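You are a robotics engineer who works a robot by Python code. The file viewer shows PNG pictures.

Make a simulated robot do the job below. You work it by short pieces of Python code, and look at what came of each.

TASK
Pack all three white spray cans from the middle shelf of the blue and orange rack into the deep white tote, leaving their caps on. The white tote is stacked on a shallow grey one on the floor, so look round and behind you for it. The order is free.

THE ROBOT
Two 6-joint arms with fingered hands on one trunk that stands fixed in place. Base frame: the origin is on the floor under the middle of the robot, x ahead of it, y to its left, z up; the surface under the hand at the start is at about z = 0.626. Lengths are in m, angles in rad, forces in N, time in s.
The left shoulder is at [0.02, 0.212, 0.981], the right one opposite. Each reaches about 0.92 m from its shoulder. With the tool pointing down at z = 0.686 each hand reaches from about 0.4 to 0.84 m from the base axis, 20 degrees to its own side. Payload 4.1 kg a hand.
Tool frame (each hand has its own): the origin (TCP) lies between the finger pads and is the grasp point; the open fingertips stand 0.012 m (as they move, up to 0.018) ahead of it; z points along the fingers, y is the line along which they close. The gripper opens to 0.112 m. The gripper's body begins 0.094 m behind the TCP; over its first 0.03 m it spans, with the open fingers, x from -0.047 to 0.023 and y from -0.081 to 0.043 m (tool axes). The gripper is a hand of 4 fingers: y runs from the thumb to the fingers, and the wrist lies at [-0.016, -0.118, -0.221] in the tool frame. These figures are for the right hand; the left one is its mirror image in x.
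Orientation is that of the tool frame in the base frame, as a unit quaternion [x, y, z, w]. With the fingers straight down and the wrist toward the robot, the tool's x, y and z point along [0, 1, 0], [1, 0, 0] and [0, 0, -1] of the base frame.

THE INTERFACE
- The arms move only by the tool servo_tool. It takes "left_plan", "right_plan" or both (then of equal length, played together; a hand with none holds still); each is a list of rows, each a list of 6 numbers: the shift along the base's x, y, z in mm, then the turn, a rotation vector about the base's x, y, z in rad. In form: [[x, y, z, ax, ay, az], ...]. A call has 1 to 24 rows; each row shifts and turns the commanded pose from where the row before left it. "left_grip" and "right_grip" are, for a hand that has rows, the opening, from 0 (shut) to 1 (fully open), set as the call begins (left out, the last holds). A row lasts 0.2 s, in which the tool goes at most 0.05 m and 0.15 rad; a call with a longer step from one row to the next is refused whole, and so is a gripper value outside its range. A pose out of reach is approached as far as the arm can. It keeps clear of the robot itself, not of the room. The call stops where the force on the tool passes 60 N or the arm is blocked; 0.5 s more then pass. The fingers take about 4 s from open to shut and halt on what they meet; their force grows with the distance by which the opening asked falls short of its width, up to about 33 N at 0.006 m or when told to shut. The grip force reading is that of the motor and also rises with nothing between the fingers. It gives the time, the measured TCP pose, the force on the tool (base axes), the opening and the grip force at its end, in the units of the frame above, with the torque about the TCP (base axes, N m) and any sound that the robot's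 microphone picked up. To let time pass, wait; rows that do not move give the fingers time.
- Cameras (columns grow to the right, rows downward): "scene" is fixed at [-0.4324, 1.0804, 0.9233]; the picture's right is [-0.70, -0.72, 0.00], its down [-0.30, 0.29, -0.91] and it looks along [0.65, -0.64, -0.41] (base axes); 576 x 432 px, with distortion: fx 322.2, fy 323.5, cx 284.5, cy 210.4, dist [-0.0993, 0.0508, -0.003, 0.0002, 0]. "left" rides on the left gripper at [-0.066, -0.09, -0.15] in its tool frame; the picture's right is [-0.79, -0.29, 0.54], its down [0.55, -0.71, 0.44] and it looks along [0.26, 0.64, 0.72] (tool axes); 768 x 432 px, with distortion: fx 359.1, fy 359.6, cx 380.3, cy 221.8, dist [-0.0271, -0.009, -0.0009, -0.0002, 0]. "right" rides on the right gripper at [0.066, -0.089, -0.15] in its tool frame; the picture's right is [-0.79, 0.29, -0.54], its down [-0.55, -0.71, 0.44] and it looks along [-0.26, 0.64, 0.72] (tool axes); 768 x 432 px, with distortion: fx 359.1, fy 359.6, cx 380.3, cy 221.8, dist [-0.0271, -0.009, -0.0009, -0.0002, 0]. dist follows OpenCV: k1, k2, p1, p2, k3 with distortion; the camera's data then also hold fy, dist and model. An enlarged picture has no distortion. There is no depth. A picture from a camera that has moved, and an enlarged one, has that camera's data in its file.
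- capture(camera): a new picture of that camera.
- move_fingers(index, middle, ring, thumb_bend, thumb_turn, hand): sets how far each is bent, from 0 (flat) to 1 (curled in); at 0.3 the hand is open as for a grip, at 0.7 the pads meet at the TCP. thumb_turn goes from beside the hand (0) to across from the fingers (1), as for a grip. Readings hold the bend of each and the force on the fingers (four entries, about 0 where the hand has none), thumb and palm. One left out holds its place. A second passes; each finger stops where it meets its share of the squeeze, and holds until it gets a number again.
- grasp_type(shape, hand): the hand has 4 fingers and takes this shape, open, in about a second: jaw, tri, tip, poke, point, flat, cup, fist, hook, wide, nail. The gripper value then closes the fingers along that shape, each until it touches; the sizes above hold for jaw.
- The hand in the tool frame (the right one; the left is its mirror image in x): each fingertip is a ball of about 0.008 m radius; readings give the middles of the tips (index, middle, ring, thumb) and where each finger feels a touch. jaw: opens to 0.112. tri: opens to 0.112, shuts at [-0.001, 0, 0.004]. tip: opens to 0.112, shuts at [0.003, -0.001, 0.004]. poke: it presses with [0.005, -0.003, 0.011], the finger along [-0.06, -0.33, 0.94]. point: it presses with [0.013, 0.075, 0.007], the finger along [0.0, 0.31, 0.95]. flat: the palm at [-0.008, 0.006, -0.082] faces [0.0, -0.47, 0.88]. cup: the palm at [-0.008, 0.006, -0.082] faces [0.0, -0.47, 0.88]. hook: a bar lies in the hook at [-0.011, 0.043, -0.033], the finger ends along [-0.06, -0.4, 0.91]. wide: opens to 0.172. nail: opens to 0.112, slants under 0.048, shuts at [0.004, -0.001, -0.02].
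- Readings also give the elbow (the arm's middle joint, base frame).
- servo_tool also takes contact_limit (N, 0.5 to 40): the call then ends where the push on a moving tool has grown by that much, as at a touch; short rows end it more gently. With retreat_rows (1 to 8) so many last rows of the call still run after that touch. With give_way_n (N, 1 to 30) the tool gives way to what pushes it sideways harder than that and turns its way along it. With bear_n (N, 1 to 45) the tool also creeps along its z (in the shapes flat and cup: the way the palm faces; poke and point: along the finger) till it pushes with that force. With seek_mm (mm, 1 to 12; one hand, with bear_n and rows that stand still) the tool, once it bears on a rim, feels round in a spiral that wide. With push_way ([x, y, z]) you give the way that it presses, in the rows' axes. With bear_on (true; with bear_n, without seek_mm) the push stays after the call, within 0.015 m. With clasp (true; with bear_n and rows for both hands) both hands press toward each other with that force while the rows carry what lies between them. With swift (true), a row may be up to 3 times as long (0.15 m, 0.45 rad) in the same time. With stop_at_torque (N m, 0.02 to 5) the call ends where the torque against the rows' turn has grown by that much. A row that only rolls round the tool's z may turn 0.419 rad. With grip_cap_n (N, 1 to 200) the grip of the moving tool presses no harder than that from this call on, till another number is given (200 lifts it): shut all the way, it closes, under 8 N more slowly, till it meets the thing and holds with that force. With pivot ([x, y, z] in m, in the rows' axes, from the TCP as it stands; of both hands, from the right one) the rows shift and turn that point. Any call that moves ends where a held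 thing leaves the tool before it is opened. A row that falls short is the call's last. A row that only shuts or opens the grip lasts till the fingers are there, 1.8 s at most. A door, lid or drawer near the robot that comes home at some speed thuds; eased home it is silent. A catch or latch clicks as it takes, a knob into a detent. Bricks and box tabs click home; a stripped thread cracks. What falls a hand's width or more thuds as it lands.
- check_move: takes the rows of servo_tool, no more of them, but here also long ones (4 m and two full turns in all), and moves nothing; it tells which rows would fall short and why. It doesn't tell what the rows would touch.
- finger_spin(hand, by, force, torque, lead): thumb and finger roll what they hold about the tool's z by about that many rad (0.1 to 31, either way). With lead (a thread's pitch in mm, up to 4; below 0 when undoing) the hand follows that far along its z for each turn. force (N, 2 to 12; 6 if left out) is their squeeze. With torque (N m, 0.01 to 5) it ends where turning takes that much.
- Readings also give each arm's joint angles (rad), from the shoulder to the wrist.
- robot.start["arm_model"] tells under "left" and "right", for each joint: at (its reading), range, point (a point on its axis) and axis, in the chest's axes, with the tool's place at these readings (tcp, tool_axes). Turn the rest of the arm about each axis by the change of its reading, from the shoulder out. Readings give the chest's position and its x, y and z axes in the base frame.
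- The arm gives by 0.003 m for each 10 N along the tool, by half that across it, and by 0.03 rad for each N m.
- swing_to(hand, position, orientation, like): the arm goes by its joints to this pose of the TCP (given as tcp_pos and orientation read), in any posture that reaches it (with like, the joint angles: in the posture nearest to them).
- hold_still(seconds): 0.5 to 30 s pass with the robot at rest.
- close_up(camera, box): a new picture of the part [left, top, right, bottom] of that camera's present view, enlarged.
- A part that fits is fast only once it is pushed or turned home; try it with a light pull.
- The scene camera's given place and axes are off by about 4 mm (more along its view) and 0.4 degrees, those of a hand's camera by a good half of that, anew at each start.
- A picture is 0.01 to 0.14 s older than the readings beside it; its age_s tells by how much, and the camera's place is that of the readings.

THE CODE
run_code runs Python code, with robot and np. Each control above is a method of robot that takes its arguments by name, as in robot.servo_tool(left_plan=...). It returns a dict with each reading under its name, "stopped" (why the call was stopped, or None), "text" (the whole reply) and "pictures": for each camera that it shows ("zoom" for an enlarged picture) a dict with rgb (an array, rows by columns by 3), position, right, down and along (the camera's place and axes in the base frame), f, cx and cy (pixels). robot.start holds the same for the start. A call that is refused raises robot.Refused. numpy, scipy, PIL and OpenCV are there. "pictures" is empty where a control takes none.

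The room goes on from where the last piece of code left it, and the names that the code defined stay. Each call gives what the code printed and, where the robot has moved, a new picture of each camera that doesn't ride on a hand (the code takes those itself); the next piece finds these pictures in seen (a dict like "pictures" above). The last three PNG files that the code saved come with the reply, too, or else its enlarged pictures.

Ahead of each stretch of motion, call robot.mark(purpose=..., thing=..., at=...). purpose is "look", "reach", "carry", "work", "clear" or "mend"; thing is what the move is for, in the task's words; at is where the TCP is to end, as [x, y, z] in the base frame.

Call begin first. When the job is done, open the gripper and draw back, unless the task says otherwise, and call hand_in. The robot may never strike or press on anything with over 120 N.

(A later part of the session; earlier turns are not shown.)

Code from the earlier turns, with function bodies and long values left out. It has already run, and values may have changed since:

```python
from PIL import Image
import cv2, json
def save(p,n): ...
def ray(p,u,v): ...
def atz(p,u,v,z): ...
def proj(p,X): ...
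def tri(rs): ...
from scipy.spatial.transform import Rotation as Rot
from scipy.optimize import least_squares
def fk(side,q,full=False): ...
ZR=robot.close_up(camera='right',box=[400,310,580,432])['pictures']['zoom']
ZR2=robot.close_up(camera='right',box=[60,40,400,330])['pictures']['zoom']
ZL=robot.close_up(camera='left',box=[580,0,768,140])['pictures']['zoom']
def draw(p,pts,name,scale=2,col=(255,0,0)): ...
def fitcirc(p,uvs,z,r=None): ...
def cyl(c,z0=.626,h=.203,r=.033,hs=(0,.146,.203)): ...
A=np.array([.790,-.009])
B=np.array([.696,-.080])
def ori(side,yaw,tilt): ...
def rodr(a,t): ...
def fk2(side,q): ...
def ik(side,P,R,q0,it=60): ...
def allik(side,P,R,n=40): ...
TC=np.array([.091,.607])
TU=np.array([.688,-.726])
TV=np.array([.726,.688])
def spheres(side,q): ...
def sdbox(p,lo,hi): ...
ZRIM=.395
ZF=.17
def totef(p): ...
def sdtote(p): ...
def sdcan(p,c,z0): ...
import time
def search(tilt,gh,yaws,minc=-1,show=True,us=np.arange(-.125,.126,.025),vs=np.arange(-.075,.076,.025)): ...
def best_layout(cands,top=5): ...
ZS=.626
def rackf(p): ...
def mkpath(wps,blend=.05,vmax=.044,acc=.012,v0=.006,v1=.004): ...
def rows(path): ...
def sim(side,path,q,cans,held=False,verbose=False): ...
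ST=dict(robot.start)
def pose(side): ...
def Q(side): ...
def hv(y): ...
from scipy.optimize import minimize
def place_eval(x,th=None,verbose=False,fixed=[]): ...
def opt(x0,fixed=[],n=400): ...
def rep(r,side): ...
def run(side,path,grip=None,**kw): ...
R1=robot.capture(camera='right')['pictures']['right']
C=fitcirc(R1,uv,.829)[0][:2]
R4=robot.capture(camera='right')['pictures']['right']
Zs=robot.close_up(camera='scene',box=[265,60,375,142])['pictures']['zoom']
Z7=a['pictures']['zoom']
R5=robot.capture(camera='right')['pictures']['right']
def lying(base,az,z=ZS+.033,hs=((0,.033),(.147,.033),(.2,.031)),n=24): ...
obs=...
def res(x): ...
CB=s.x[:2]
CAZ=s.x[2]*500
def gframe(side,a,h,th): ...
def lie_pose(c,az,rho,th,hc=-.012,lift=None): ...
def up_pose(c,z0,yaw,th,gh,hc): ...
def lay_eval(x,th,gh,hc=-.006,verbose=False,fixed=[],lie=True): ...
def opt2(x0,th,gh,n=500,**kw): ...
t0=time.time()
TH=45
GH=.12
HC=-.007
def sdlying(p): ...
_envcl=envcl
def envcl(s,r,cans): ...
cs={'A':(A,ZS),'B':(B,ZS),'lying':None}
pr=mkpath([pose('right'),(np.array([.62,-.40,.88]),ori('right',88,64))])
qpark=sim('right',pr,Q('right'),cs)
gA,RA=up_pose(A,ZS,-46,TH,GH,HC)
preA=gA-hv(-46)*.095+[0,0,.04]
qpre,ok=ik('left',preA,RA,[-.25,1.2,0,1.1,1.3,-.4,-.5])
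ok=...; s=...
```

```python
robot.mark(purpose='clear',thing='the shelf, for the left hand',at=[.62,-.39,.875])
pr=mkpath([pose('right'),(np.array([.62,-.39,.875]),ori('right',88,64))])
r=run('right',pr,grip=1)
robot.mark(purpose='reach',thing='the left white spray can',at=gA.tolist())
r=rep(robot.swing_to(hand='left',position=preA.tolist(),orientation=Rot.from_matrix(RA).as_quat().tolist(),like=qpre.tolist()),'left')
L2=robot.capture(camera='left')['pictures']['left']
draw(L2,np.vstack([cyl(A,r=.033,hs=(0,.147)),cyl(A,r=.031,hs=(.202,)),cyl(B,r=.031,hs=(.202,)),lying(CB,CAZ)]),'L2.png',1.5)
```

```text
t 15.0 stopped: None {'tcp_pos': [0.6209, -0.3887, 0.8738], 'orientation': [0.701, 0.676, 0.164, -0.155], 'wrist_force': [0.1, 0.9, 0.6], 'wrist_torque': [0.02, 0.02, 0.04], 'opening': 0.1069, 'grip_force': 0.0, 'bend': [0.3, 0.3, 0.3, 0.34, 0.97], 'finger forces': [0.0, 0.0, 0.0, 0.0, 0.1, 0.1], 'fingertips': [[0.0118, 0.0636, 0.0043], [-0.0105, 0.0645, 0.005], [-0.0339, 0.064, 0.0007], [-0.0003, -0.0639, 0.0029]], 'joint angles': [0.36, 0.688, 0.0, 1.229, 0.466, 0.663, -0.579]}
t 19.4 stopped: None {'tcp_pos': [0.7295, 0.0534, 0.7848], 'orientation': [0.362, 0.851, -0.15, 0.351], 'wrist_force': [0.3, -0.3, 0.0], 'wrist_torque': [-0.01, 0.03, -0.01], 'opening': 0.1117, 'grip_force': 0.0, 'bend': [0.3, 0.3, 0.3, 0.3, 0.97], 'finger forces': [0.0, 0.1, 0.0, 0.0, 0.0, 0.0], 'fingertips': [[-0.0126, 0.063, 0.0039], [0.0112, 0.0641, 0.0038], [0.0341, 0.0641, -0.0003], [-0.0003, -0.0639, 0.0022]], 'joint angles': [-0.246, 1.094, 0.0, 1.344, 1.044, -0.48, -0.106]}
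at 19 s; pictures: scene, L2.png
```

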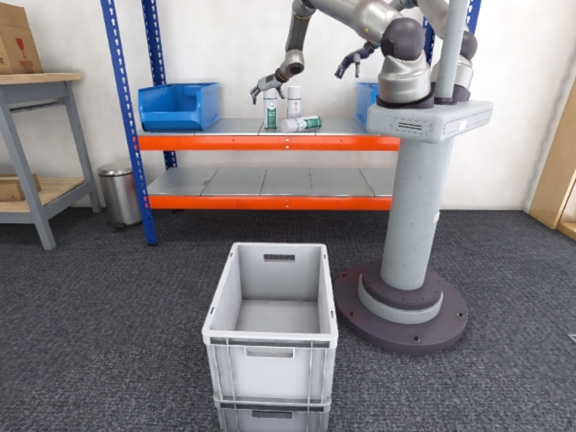

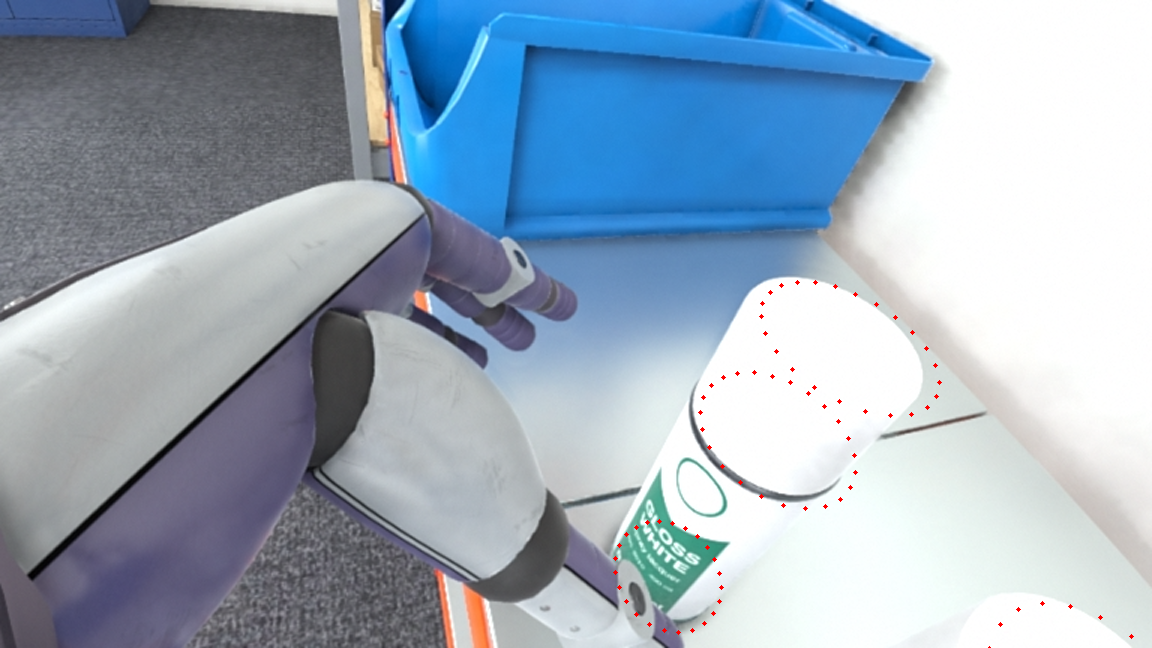

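```python
Z8=robot.close_up(camera='left',box=[280,130,480,280])['pictures']['zoom']
P,R=pose('left');tips=P+np.array(ST['left_fingertips'])@R.T
def drawballs(p,c,rad,name):
    im=p['rgb'].copy()
    for X in c:
        d=X-p['position'];d/=np.linalg.norm(d);e=np.cross(d,[0,0,1]);e/=np.linalg.norm(e);f=np.cross(d,e);t=np.linspace(0,2*np.pi,30)
        for u,v in proj(p,X+rad*(np.cos(t)[:,None]*e+np.sin(t)[:,None]*f)): cv2.circle(im,(int(round(u)),int(round(v))),1,(255,0,0),-1)
    Image.fromarray(im).save(name)
drawballs(Z8,tips,.008,'Z8.png')
Z9=robot.close_up(camera='right',box=[288,130,488,280])['pictures']['zoom']
P,R=pose('right');drawballs(Z9,P+np.array([[0.0118,0.063,0.0039],[-0.0106,0.0638,0.0032],[-0.034,0.064,0.0001]])@R.T,.008,'Z9.png')
Z10=robot.close_up(camera='left',box=[380,170,700,432])['pictures']['zoom']
draw(Z10,np.vstack([cyl(A,r=.033,hs=(0,.147)),cyl(A,r=.031,hs=(.202,))]),'Z10.png',1.5)
```

```text
at 19 s; pictures: Z8.png, Z9.png, Z10.png
```

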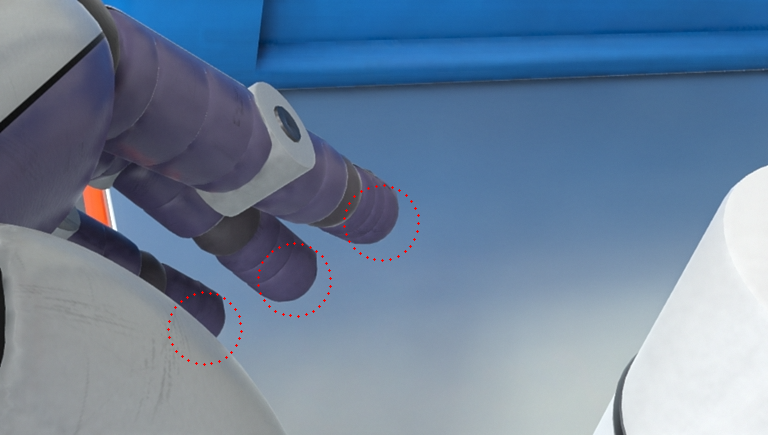

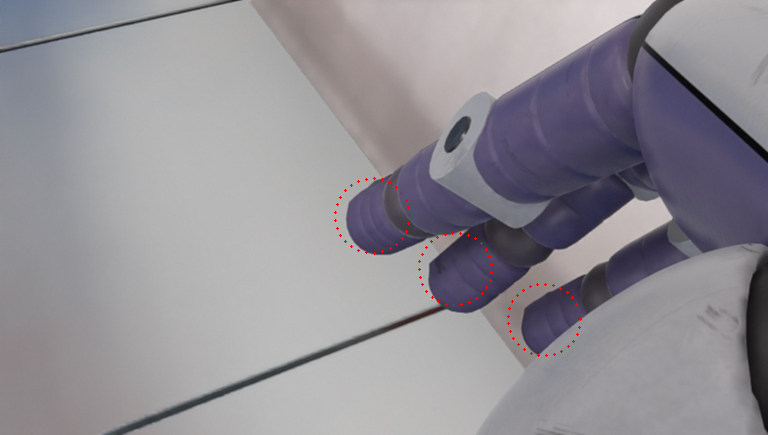

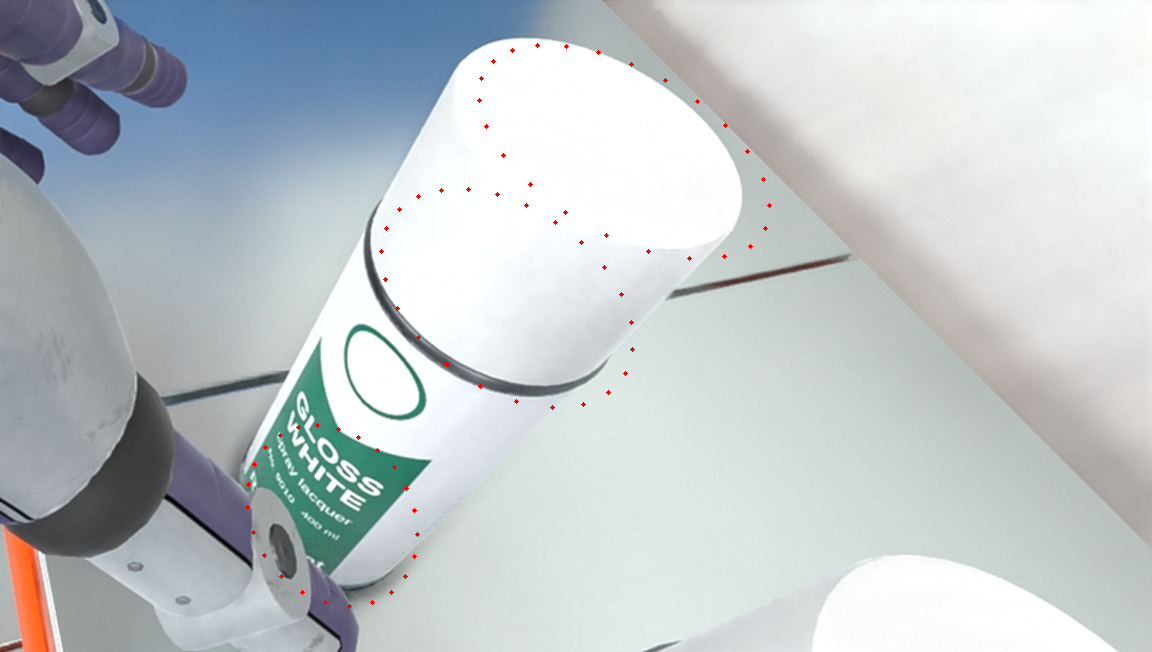

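```python
def corr(p,x):
    M=np.stack([p['right'],p['down'],p['along']],1);M2=M@Rot.from_rotvec(x[3:6]).as_matrix()
    q=dict(p);q['position']=np.array(p['position'])+M@x[:3];q['right'],q['down'],q['along']=M2.T;return q
f15=lambda l:np.array(l)/1.5
OB=[('l',ZL,'A',0,[(293,209),(315,228),(350,234),(400,228),(450,207),(484,172)]),('l',ZL,'B',0,[(658,187),(675,210),(710,224),(760,228)]),
('r',ZR2,'B',0,[(289,370),(303,388),(328,397),(352,393),(370,380)]),('r',ZR2,'A',2,[(330,58),(362,37),(405,50),(435,88),(400,116),(350,97)]),('r',ZR2,'B',2,[(330,225),(380,190),(430,210),(449,250),(400,292),(345,268)]),
('r',ZR2,'A',1,np.array([(631,245),(670,305),(750,337),(815,322)])/2),('r',ZR2,'B',1,np.array([(620,565),(665,637),(750,661),(825,635)])/2),
('r',R4,'B',2,f15([(300,132),(330,100),(390,86),(445,97),(469,124),(440,156),(380,166),(325,156)])),('r',R4,'B',1,f15([(335,255),(365,274),(405,280),(450,270),(476,245)])),
('l',Z10,'A',2,f15([(456,70),(480,46),(525,38),(600,53),(680,97),(735,165),(738,218),(690,248)])),('l',Z10,'A',1,f15([(367,240),(385,300),(440,358),(520,389),(580,384),(604,364)])),
('r',ZR,'C',2,[(421,220),(440,262),(470,291),(505,299),(533,272),(543,220),(528,156)]),('r',R1,'C',2,f15([(382,490),(400,443),(465,414),(520,440),(537,485),(510,540),(460,557),(405,537)]))]
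PL,RL=pose('left');PR,RR_=pose('right');TT=np.array([[.012,.063,.004],[-.011,.064,.004],[-.034,.064,0]])
def bres(x):
    cal={'l':x[:6],'r':x[6:12]};pos={'A':x[12:14],'B':x[14:16],'C':x[16:18]};zz=x[18:21];rr=x[21:24];dt=x[24:27];out=[]
    for s,p,n,k,uvs in OB:
        q=corr(p,cal[s]);out+=[(np.linalg.norm(atz(q,u,v,zz[k])[:2]-pos[n])-rr[k])/.001 for u,v in uvs]
    out+=list(((proj(corr(Z8,cal['l']),PL+((TT+dt)*[-1,1,1])@RL.T)-[(366,211),(285,269),(193,316)])/5).ravel())
    out+=list(((proj(corr(Z9,cal['r']),PR+(TT+dt)@RR_.T)-[(379,222),(461,280),(554,326)])/5).ravel())
    out+=list(x[:12]/np.tile([.0025]*3+[.004]*3,2))+[(zz[0]-.627)/.001,(rr[0]-.033)/.0005,(rr[1]-.033)/.0005]+list(dt/.002)
    return np.array(out)
s=least_squares(bres,np.r_[np.zeros(12),A,B,C,.627,.773,.828,.033,.033,.031,0,0,0],x_scale=.001,diff_step=None)
x=s.x;print(x[:6],x[6:12],x[12:18],x[18:],np.sqrt((s.fun**2).mean()))
CAL={'left':x[:6],'right':x[6:12]}
```

```text
[ 0.0032  0.002   0.0002 -0.0018 -0.0049 -0.0002] [-0.0011 -0.002   0.0021 -0.0004 -0.0031 -0.0008] [ 0.7895 -0.0068  0.6957 -0.0778  0.7319 -0.4012] [ 0.6271  0.7734  0.8262  0.0332  0.0329  0.0311  0.      0.0002 -0.0003] 0.5352261500975184
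at 19 s; pictures: none, as the robot has not moved
```

```python
A=x[12:14].copy();B=x[14:16].copy();cs={'A':(A,ZS),'B':(B,ZS),'lying':None}
def cam(side='left',box=None):
    p=robot.capture(camera=side)['pictures'][side] if box is None else robot.close_up(camera=side,box=box)['pictures']['zoom']
    return corr(p,CAL[side]) if side in CAL else p
def canpts(c,z0=ZS): return np.vstack([cyl(c,z0,r=.033,hs=(.001,.1474)),cyl(c,z0,r=.031,hs=(.2,))])
gA,RA=up_pose(A,ZS,-46,TH,GH,HC)
robot.mark(purpose='reach',thing='the left white spray can',at=gA.tolist())
r=run('left',mkpath([pose('left'),(gA,RA)],acc=.007,v1=.002),grip=.88)
P,R=pose('left');d=np.r_[A,P[2]]-P;print('can h',d@hv(-46),'y',d@R[:,1])
L3=cam();draw(L3,canpts(A),'L3.png',1.5)
Zs=cam('scene',[235,55,335,135]);save(Zs,'Zs.png')
```

```text
t 21.4 stopped: None {'tcp_pos': [0.7935, -0.0103, 0.748], 'orientation': [0.361, 0.85, -0.151, 0.353], 'wrist_force': [-0.5, 0.6, -0.7], 'wrist_torque': [0.0, 0.0, -0.01], 'opening': 0.0973, 'grip_force': 0.0, 'bend': [0.35, 0.35, 0.35, 0.36, 0.98], 'finger forces': [0.1, 0.0, 0.0, 0.1, 0.1, 0.0], 'fingertips': [[-0.0104, 0.0572, 0.0041], [0.0109, 0.0567, 0.0038], [0.0341, 0.0574, 0.0003], [0.0005, -0.0577, 0.0031]], 'joint angles': [-0.241, 1.381, 0.0, 0.792, 1.59, -0.405, -0.705]}
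can h -0.005263868989321165 y -0.0004243650045400644
at 21 s; pictures: scene, L3.png, Zs.png
```

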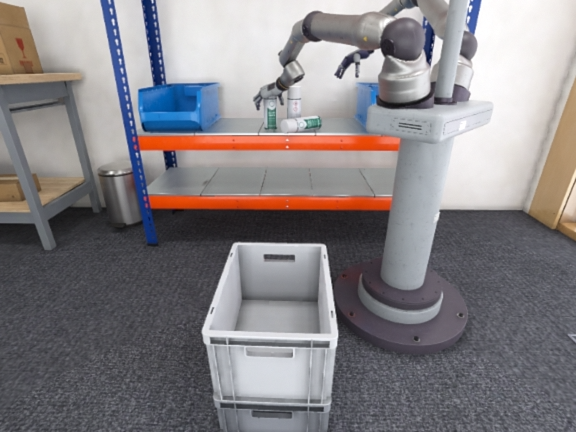

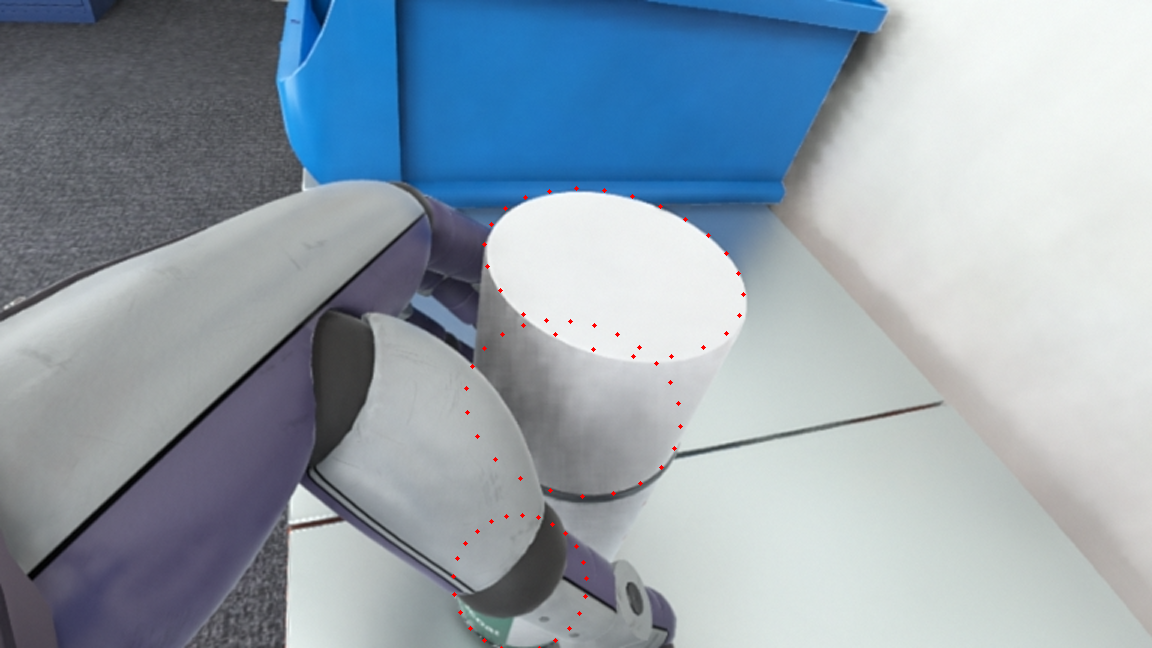

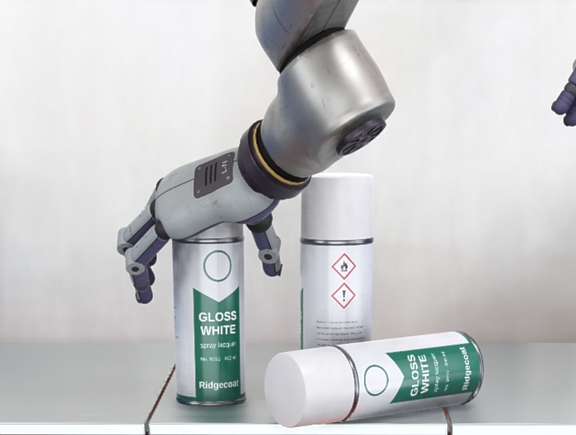

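```python
d=hv(-46)*3
r=run('left',[[d[0],d[1],-1,0,0,0]]+[[0]*6]*9,grip=0)
def contacts(yaw):
    P,R=pose('left')
    for n,t,f in zip(('index','middle','ring','thumb'),ST.get('left_touch',[None]*4),ST['left_fingertips']):
        w=R@np.array(f);s='%s tip h %.4f y %.4f z %.4f'%(n,w@hv(yaw),f[1],w[2])
        if t is not None: w=R@np.array(t);s+=' | touch h %.4f y %.4f z %.4f'%(w@hv(yaw),t[1],w[2])
        print(s)
contacts(-46)
P,R=pose('left');d=np.r_[A,P[2]]-P;print('can h',d@hv(-46),'y',d@R[:,1])
L4=cam();draw(L4,canpts(A),'L4.png',1.5)
Zs=cam('scene',[235,70,320,138]);save(Zs,'Zs.png')
```

```text
t 23.8 stopped: None {'tcp_pos': [0.796, -0.0135, 0.7468], 'orientation': [0.361, 0.85, -0.15, 0.353], 'wrist_force': [0.4, -0.4, -0.2], 'mean force': [0.37, 0.27, -0.04], 'wrist_torque': [0.04, -0.01, -0.03], 'opening': 0.0499, 'grip_force': 32.9, 'bend': [0.52, 0.49, 0.51, 0.55, 1.0], 'finger forces': [18.0, 10.2, 5.2, 0.0, 32.2, 0.0], 'fingertips': [[-0.0095, 0.0337, 0.0037], [0.0107, 0.0373, 0.0047], [0.0318, 0.0347, 0.0003], [-0.0009, -0.0367, 0.0026]], 'touch': [[-0.008, 0.0287, 0.001], [0.0104, 0.0314, 0.004], [0.0298, 0.0299, 0.0019], [0.0009, -0.0317, 0.0033]], 'joint angles': [-0.241, 1.393, 0.0, 0.768, 1.62, -0.405, -0.74]}
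index tip h 0.0093 y 0.0337 z 0.0041 | touch h 0.0064 y 0.0287 z 0.0050
middle tip h -0.0042 y 0.0373 z -0.0109 | touch h -0.0045 y 0.0314 z -0.0102
ring tip h -0.0222 y 0.0347 z -0.0227 | touch h -0.0197 y 0.0299 z -0.0225
thumb tip h 0.0025 y -0.0367 z -0.0012 | touch h 0.0017 y -0.0317 z -0.0030
can h -0.009302402276552381 y 2.1049768585045977e-06
at 24 s; pictures: scene, L4.png, Zs.png
```

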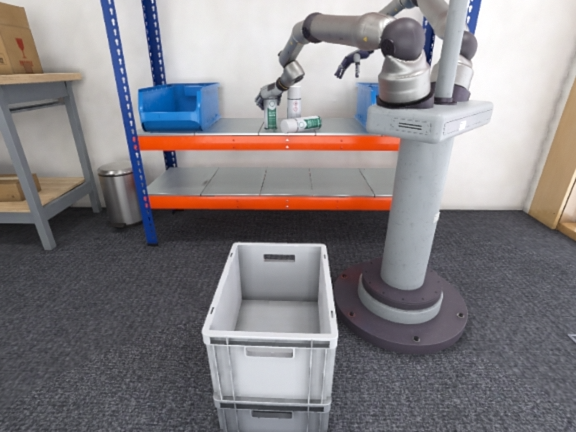

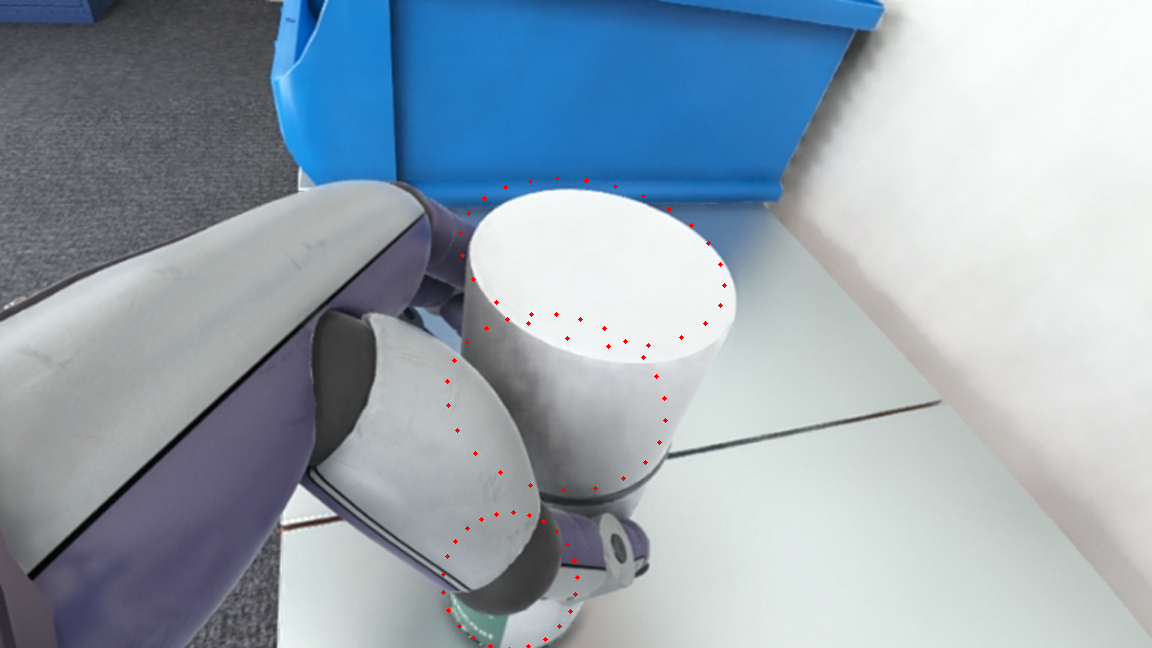

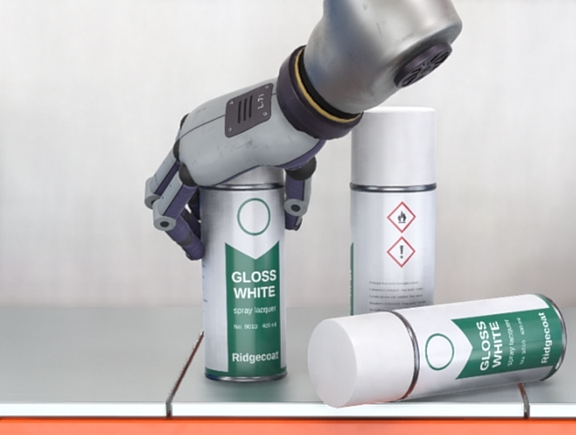

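```python
ZG=pose('left')[0][2]-ZS
T1=TC-.087*TU+.077*TV
robot.mark(purpose='carry',thing='the left white spray can',at=np.r_[T1,ZF+ZG].tolist())
r=run('left',[[0,0,4,0,0,0],[0,0,8,0,0,0],[0,0,6,0,0,0]])
contacts(-46);L5=cam()
r=rep(robot.hold_still(seconds=2),'left')
contacts(-46);L6=cam()
im=np.hstack([p['rgb'][110:432,270:520] for p in (L4,L5,L6)]);Image.fromarray(cv2.resize(im,None,fx=2,fy=2)).save('cmp.png')
Image.fromarray(np.dstack([L5['rgb'][...,1],L6['rgb'][...,1],L6['rgb'][...,1]])).save('diff.png')
```

```text
t 24.8 stopped: None {'tcp_pos': [0.7959, -0.0127, 0.7649], 'orientation': [0.361, 0.85, -0.151, 0.353], 'wrist_force': [0.5, 0.3, -4.1], 'wrist_torque': [0.02, -0.01, 0.02], 'opening': 0.0497, 'grip_force': 33.3, 'bend': [0.52, 0.49, 0.51, 0.55, 1.0], 'finger forces': [16.8, 10.2, 4.3, 0.0, 31.8, 0.0], 'fingertips': [[-0.0095, 0.0337, 0.0037], [0.0107, 0.0373, 0.0047], [0.0318, 0.0347, 0.0003], [-0.0009, -0.0367, 0.0026]], 'touch': [[-0.0077, 0.0294, 0.0], [0.0107, 0.0319, 0.0041], [0.0308, 0.0298, 0.0018], [-0.0003, -0.0324, 0.0031]], 'joint angles': [-0.244, 1.358, 0.0, 0.785, 1.658, -0.41, -0.778]}
index tip h 0.0094 y 0.0337 z 0.0041 | touch h 0.0055 y 0.0294 z 0.0054
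middle tip h -0.0042 y 0.0373 z -0.0110 | touch h -0.0046 y 0.0319 z -0.0105
ring tip h -0.0222 y 0.0347 z -0.0228 | touch h -0.0204 y 0.0298 z -0.0232
thumb tip h 0.0024 y -0.0367 z -0.0011 | touch h 0.0024 y -0.0324 z -0.0019
t 26.8 stopped: None {'tcp_pos': [0.796, -0.0129, 0.7652], 'orientation': [0.361, 0.85, -0.151, 0.353], 'wrist_force': [-0.1, -0.5, -4.1], 'mean force': [0.28, -0.06, -3.77], 'wrist_torque': [-0.02, -0.01, 0.02], 'opening': 0.0492, 'grip_force': 33.6, 'bend': [0.52, 0.49, 0.51, 0.55, 1.0], 'finger forces': [16.9, 10.1, 5.1, 0.0, 32.6, 0.1], 'fingertips': [[-0.009, 0.032, 0.0039], [0.0107, 0.0373, 0.0047], [0.0318, 0.0347, 0.0003], [-0.0001, -0.0368, 0.0029]], 'touch': [[-0.0083, 0.0283, -0.0001], [0.0104, 0.031, 0.0036], [0.0304, 0.0303, 0.0018], [0.0009, -0.0315, 0.0025]], 'joint angles': [-0.246, 1.358, 0.0, 0.785, 1.658, -0.408, -0.778]}
index tip h 0.0091 y 0.0320 z 0.0036 | touch h 0.0058 y 0.0283 z 0.0059
middle tip h -0.0042 y 0.0373 z -0.0110 | touch h -0.0047 y 0.0310 z -0.0100
ring tip h -0.0222 y 0.0347 z -0.0228 | touch h -0.0201 y 0.0303 z -0.0229
thumb tip h 0.0021 y -0.0368 z -0.0019 | touch h 0.0011 y -0.0315 z -0.0023
at 27 s; pictures: scene, cmp.png, diff.png
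```

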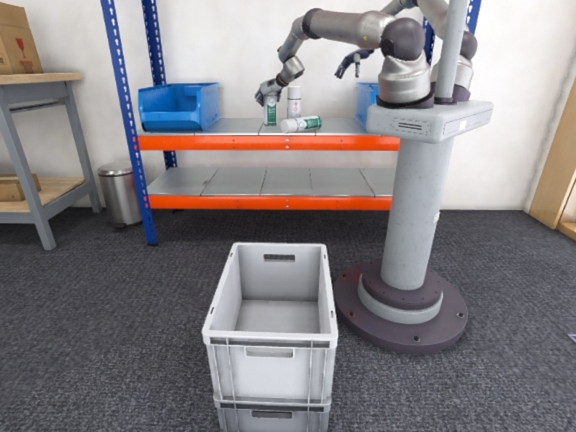

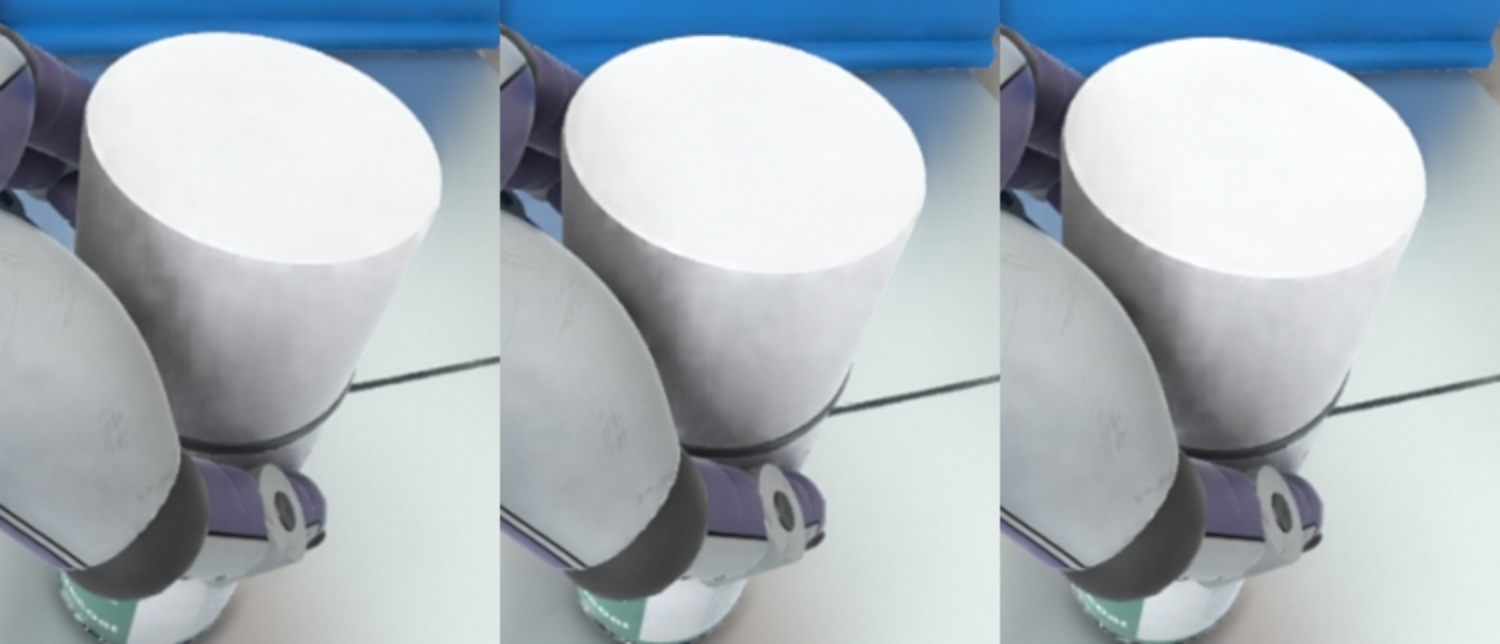

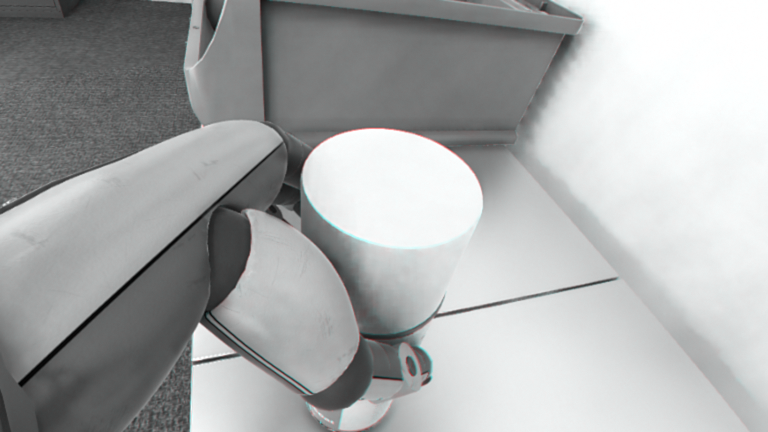

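```python
def Rz(d): return Rot.from_rotvec([0,0,np.radians(d)]).as_matrix()
P,R=pose('left')
t1,Rt=up_pose(T1,ZF,57,TH,ZG,HC)
hov=np.r_[t1[:2]-.015*TV+.01*TU,.585]
pc=mkpath([(P,R),(P-hv(-46)*.11+[0,0,.012],ori('left',-40,TH)),(np.array([.47,.46,.72]),ori('left',8,TH)),(hov,Rt)],blend=[.06,.2],vmax=.056,acc=.013,v0=.01,v1=.006)
print(np.linalg.norm(np.diff(pc[0],axis=0),axis=1).round(3))
q=sim('left',pc,Q('left'),{'B':(B,ZS),'lying':None},True,True)
q=sim('left',mkpath([(hov,Rt),(np.r_[t1[:2],.53],Rt),(t1,Rt)]),q,{},True)
print(robot.check_move(left_plan=rows(pc)[:24])['text'])
```

```text
[0.01  0.023 0.036 0.049 0.055 0.056 0.056 0.056 0.056 0.055 0.055 0.055
 0.055 0.055 0.055 0.055 0.056 0.056 0.056 0.045 0.032 0.019 0.006]
[ 0.796  -0.0129  0.7652] [-0.25  1.36  0.    0.79  1.66 -0.41 -0.78]
[ 0.7892 -0.0058  0.7663] [-0.25  1.33  0.    0.85  1.58 -0.42 -0.68]
[0.7734 0.0105 0.7687] [-0.26  1.27  0.    0.99  1.41 -0.45 -0.48]
[0.7489 0.0362 0.7723] [-0.26  1.19  0.    1.19  1.22 -0.51 -0.24]
[0.7178 0.0734 0.7737] [-0.25  1.1   0.    1.4   1.04 -0.6  -0.  ]
[0.6863 0.1188 0.7696] [-0.23  1.04  0.    1.59  0.96 -0.72  0.17]
[0.6568 0.1654 0.7628] [-0.19  1.    0.    1.73  0.91 -0.83  0.3 ]
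[0.6273 0.2119 0.756 ] [-0.14  0.97  0.    1.85  0.88 -0.92  0.41]
[0.5978 0.2584 0.7493] [-0.08  0.95  0.    1.95  0.86 -1.    0.5 ]
[0.5682 0.3049 0.7425] [-0.01  0.93  0.    2.03  0.84 -1.07  0.58]
[0.5368 0.35   0.7347] [ 0.07  0.92  0.    2.1   0.82 -1.14  0.66]
[0.5029 0.393  0.7255] [ 0.16  0.92  0.    2.16  0.8  -1.2   0.73]
[0.4667 0.4337 0.7151] [ 0.25  0.92  0.    2.21  0.78 -1.25  0.8 ]
[0.4283 0.472  0.7033] [ 0.35  0.93  0.    2.25  0.75 -1.31  0.87]
[0.3878 0.5076 0.6902] [ 0.46  0.95  0.    2.27  0.73 -1.35  0.93]
[0.3455 0.5405 0.6759] [ 0.57  0.97  0.    2.29  0.7  -1.39  0.99]
[0.3015 0.5706 0.6606] [ 0.69  0.99  0.    2.29  0.66 -1.42  1.04]
[0.2569 0.5998 0.6449] [ 0.8   1.02  0.    2.27  0.63 -1.43  1.07]
[0.2124 0.629  0.6292] [ 0.92  1.03  0.    2.23  0.6  -1.42  1.09]
[0.1679 0.6582 0.6136] [ 1.04  1.05  0.    2.17  0.58 -1.38  1.09]
[0.1322 0.6817 0.601 ] [ 1.12  1.06  0.    2.1   0.56 -1.34  1.09]
[0.1067 0.6984 0.592 ] [ 1.18  1.07  0.    2.05  0.56 -1.29  1.09]
[0.0916 0.7083 0.5867] [ 1.21  1.07  0.    2.01  0.56 -1.27  1.08]
[0.0868 0.7114 0.585 ] [ 1.22  1.08  0.    2.    0.56 -1.26  1.08]
 rows 23 maxstep [0.12 0.08 0.   0.22 0.19 0.12 0.24] min|q6| 0.41 end [ 1.22  1.08  0.    2.    0.56 -1.26  1.08]
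   {'B': 14, 'lying': 72, 'held-shelf': 19, 'held-tote': 77, 'held-B': 51, 'held-lying': 26}
 rows 11 maxstep [0.01 0.12 0.   0.21 0.03 0.08 0.06] min|q6| 0.83 end [ 1.3   1.94  0.    0.65  0.64 -0.83  0.78]
   {'tote': 24, 'held-tote': 18}
every row is in reach
left fingertips at the last pose, as now bent (base frame): [[0.065, 0.736, 0.588], [0.053, 0.727, 0.573], [0.045, 0.711, 0.561], [0.119, 0.693, 0.582]]
at 27 s; pictures: scene
```

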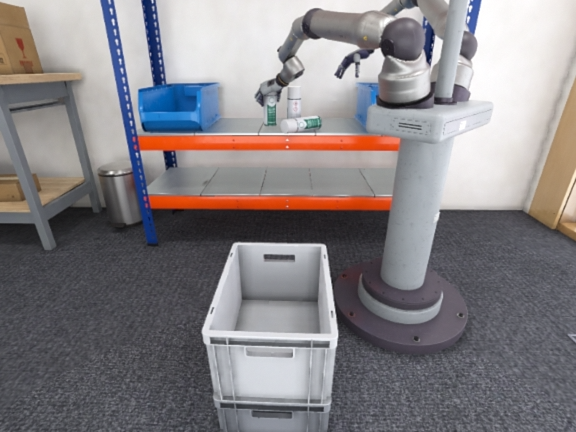

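```python
pc=mkpath([(P,R),(P-hv(-46)*.11+[0,0,.012],ori('left',-42,TH)),(np.array([.47,.46,.72]),ori('left',8,TH)),(hov,Rt)],blend=[.06,.2],vmax=.049,acc=.019,v0=.012,v1=.008)
r=run('left',pc)
contacts(57)
def totepts(TC_=None,zr=None,zf=None):
    c=TC if TC_ is None else TC_;zr=zr or ZRIM;zf=zf or ZF;out=[]
    for (a,b,z) in ((.185,.135,zr),(.2,.15,zr),(.185,.135,zf)):
        for t in np.linspace(-1,1,21):
            for u,v in ((a*t,b),(a*t,-b),(a,b*t),(-a,b*t)): out.append(np.r_[c+u*TU+v*TV,z])
    return np.array(out)
def vis(p,X): 
    d=X-p['position'];return X[(d@p['along'])/np.linalg.norm(d,axis=1)>.55]
L7=cam();draw(L7,vis(L7,totepts()),'L7.png',1.5)
Zs=cam('scene',[170,130,400,400]);P,R=pose('left');draw(Zs,np.vstack([totepts(),canpts(P[:2]+HC*hv(57)[:2],P[2]-ZG),P+np.array(ST['left_fingertips'])@R.T]),'Zs.png')
```

```text
t 32.1 stopped: None {'tcp_pos': [0.087, 0.712, 0.5853], 'orientation': [-0.442, 0.812, 0.185, 0.334], 'wrist_force': [0.0, 1.3, -3.3], 'wrist_torque': [0.0, 0.02, -0.01], 'opening': 0.0489, 'grip_force': 33.7, 'bend': [0.52, 0.49, 0.51, 0.55, 1.0], 'finger forces': [17.0, 10.2, 4.3, 0.1, 31.9, 0.1], 'fingertips': [[-0.009, 0.032, 0.0039], [0.0107, 0.0373, 0.0047], [0.0318, 0.0347, 0.0003], [-0.0001, -0.0368, 0.0029]], 'touch': [[-0.0082, 0.0293, 0.0003], [0.0107, 0.0316, 0.0044], [0.0303, 0.0299, 0.0018], [0.0012, -0.0325, 0.0026]], 'joint angles': [1.22, 1.077, 0.0, 1.993, 0.576, -1.255, 1.07]}
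index tip h 0.0090 y 0.0320 z 0.0038 | touch h 0.0059 y 0.0293 z 0.0057
middle tip h -0.0044 y 0.0373 z -0.0107 | touch h -0.0046 y 0.0316 z -0.0105
ring tip h -0.0225 y 0.0347 z -0.0225 | touch h -0.0203 y 0.0299 z -0.0225
thumb tip h 0.0023 y -0.0368 z -0.0022 | touch h 0.0011 y -0.0325 z -0.0029
at 32 s; pictures: scene, L7.png, Zs.png
```

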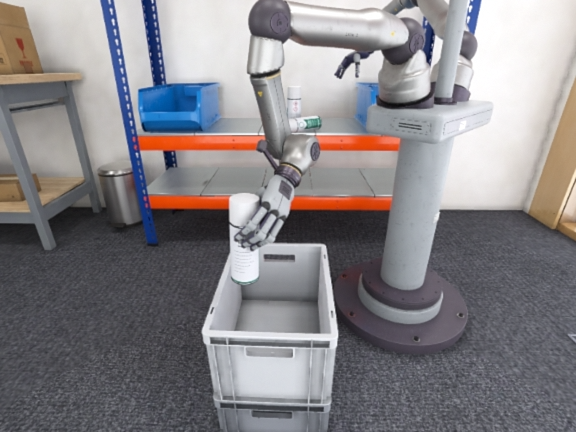

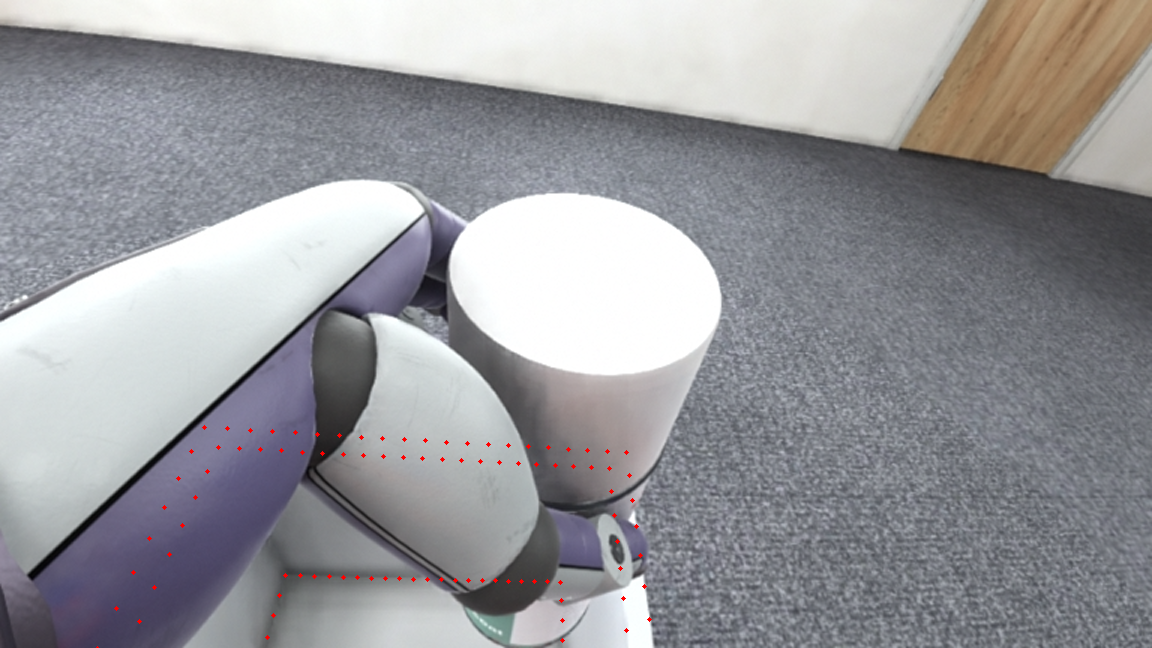

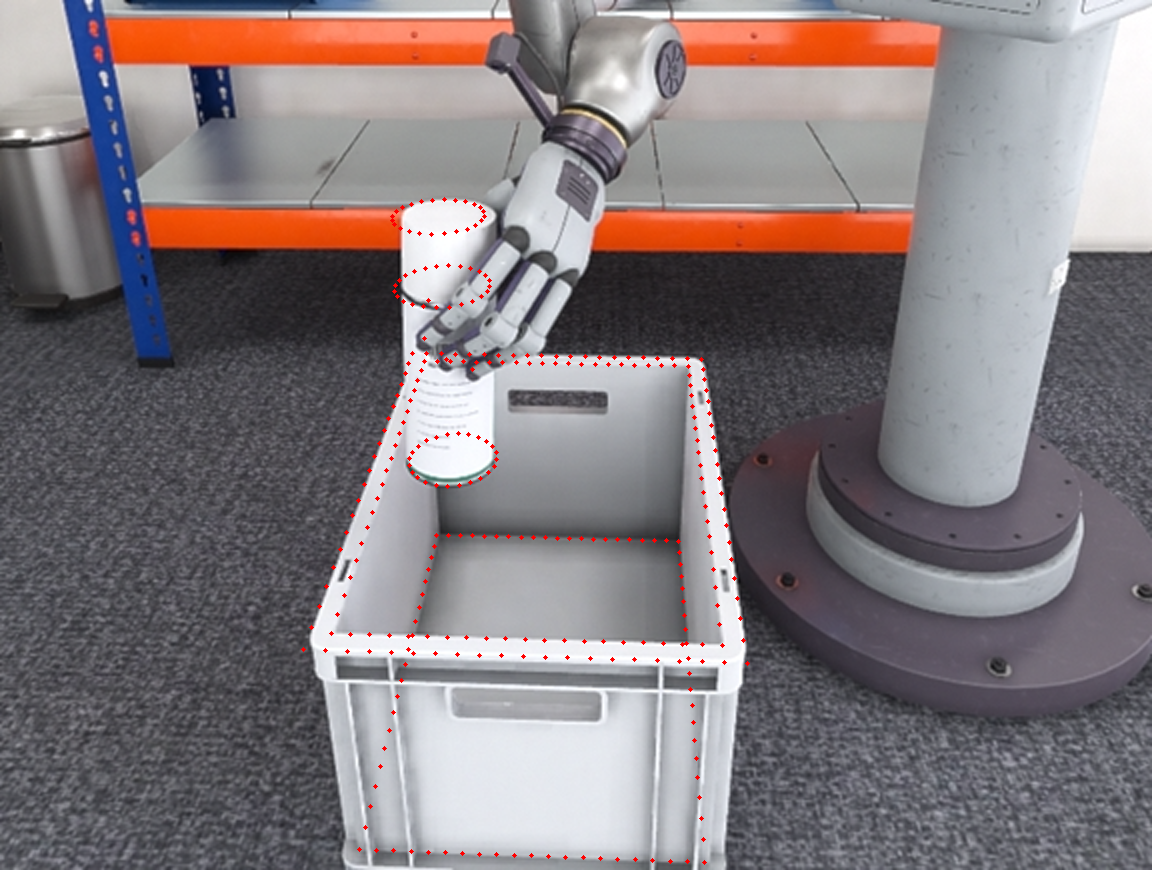

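```python
def can_in_hand(p,top,chime,base):
    P,R=pose('left');obs=[(.2,.031,top),(.1474,.033,chime),(.001,.033,base)]
    def f(x):
        a=np.array([x[3],x[4],1]);a/=np.linalg.norm(a);out=[]
        for k,rad,uvs in obs:
            c=x[:3]+k*a
            for u,v in np.array(uvs)/1.5:
                o,d=ray(p,u,v);X=o+d*((c-o)@a)/(d@a);out.append(np.linalg.norm(X-c)-rad)
        return np.r_[out,.5*(x[2]-P[2]+ZG)]
    s=least_squares(f,np.r_[P-[0,0,ZG],0,0]);a=np.r_[s.x[3:],1];a/=np.linalg.norm(a)
    print('base',s.x[:3],'axis',a,'tilt',np.degrees(np.arccos(a[2])),'res',np.abs(s.fun).max())
    return R.T@(s.x[:3]-P),R.T@a
bt,at=can_in_hand(L7,[(449,268),(480,215),(560,193),(650,215),(720,295),(690,352),(600,375),(500,340)],[(560,506),(610,503),(645,480)],[(467,613),(490,640),(530,648),(575,628)])
print(bt,at)
def place_pose(c,yaw,bt,at,z=None):
    R=ori('left',yaw,TH);a=R@at;w=np.cross(a,[0,0,1]);R=Rot.from_rotvec(w/np.linalg.norm(w)*np.arcsin(np.linalg.norm(w))).as_matrix()@R
    return np.r_[c,ZF if z is None else z]-R@bt,R
t1,Rt=place_pose(T1,57,bt,at)
pd=mkpath([pose('left'),(np.r_[t1[:2],.50],Rt),(t1+[0,0,.014],Rt)],vmax=.035,acc=.008,v1=.003)
q=sim('left',pd,Q('left'),{});print(t1)
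assert np.degrees((Rot.from_matrix(Rt@ori('left',57,TH).T)).magnitude())<5
r=run('left',pd)
if r['stopped'] is None:
    r=run('left',[[0,0,-3,0,0,0]]*9,contact_limit=3.5)
L8=cam();draw(L8,vis(L8,totepts()),'L8.png',1.5)
Zs=cam('scene',[190,200,370,380]);save(Zs,'Zs.png')
```

```text
base [0.0853 0.7105 0.4628] axis [-0.0132 -0.0523  0.9985] tilt 3.0910164899674153 res 0.0008463543738793135
[ 0.088  -0.0001  0.0852] [-0.6684 -0.012  -0.7437]
 rows 13 maxstep [0.01 0.09 0.   0.15 0.02 0.05 0.04] min|q6| 0.84 end [ 1.3   1.83  0.    0.81  0.65 -0.84  0.78]
   {'tote': 23}
[0.0904 0.7311 0.2922]
t 35.2 stopped: None {'tcp_pos': [0.0898, 0.7296, 0.3052], 'orientation': [-0.446, 0.82, 0.165, 0.32], 'wrist_force': [-0.6, 0.0, -4.4], 'wrist_torque': [0.05, -0.01, 0.01], 'opening': 0.0489, 'grip_force': 33.1, 'bend': [0.52, 0.49, 0.51, 0.55, 0.99], 'finger forces': [16.9, 9.8, 3.7, 0.0, 30.9, 0.0], 'fingertips': [[-0.009, 0.032, 0.0039], [0.0107, 0.0373, 0.0047], [0.03, 0.0342, -0.0002], [-0.001, -0.0366, 0.0034]], 'touch': [[-0.0082, 0.0294, 0.0003], [0.0113, 0.0324, 0.0044], [0.0292, 0.03, 0.0018], [-0.0005, -0.0319, 0.0029]], 'joint angles': [1.302, 1.836, 0.0, 0.806, 0.637, -0.84, 0.784]}
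t 36.8 stopped: stopped in row 6 (left hand): the force on the tool changed by as much as was asked; the commanded pose now lies on the row's line, as far along as the tool got {'tcp_pos': [0.0908, 0.7295, 0.295], 'orientation': [-0.446, 0.82, 0.165, 0.319], 'wrist_force': [0.6, -0.6, -1.6], 'wrist_torque': [0.03, 0.01, -0.04], 'opening': 0.0489, 'grip_force': 33.3, 'bend': [0.52, 0.49, 0.51, 0.55, 1.0], 'finger forces': [16.7, 10.8, 3.9, 0.1, 31.6, 0.0], 'fingertips': [[-0.009, 0.032, 0.0039], [0.0107, 0.0373, 0.0047], [0.03, 0.0342, -0.0002], [-0.001, -0.0366, 0.0034]], 'touch': [[-0.0082, 0.0293, -0.0003], [0.0109, 0.0312, 0.0036], [0.0295, 0.0292, 0.0017], [0.0, -0.0324, 0.0036]], 'joint angles': [1.306, 1.88, 0.0, 0.716, 0.66, -0.803, 0.747]}
at 37 s; pictures: scene, L8.png, Zs.png
```

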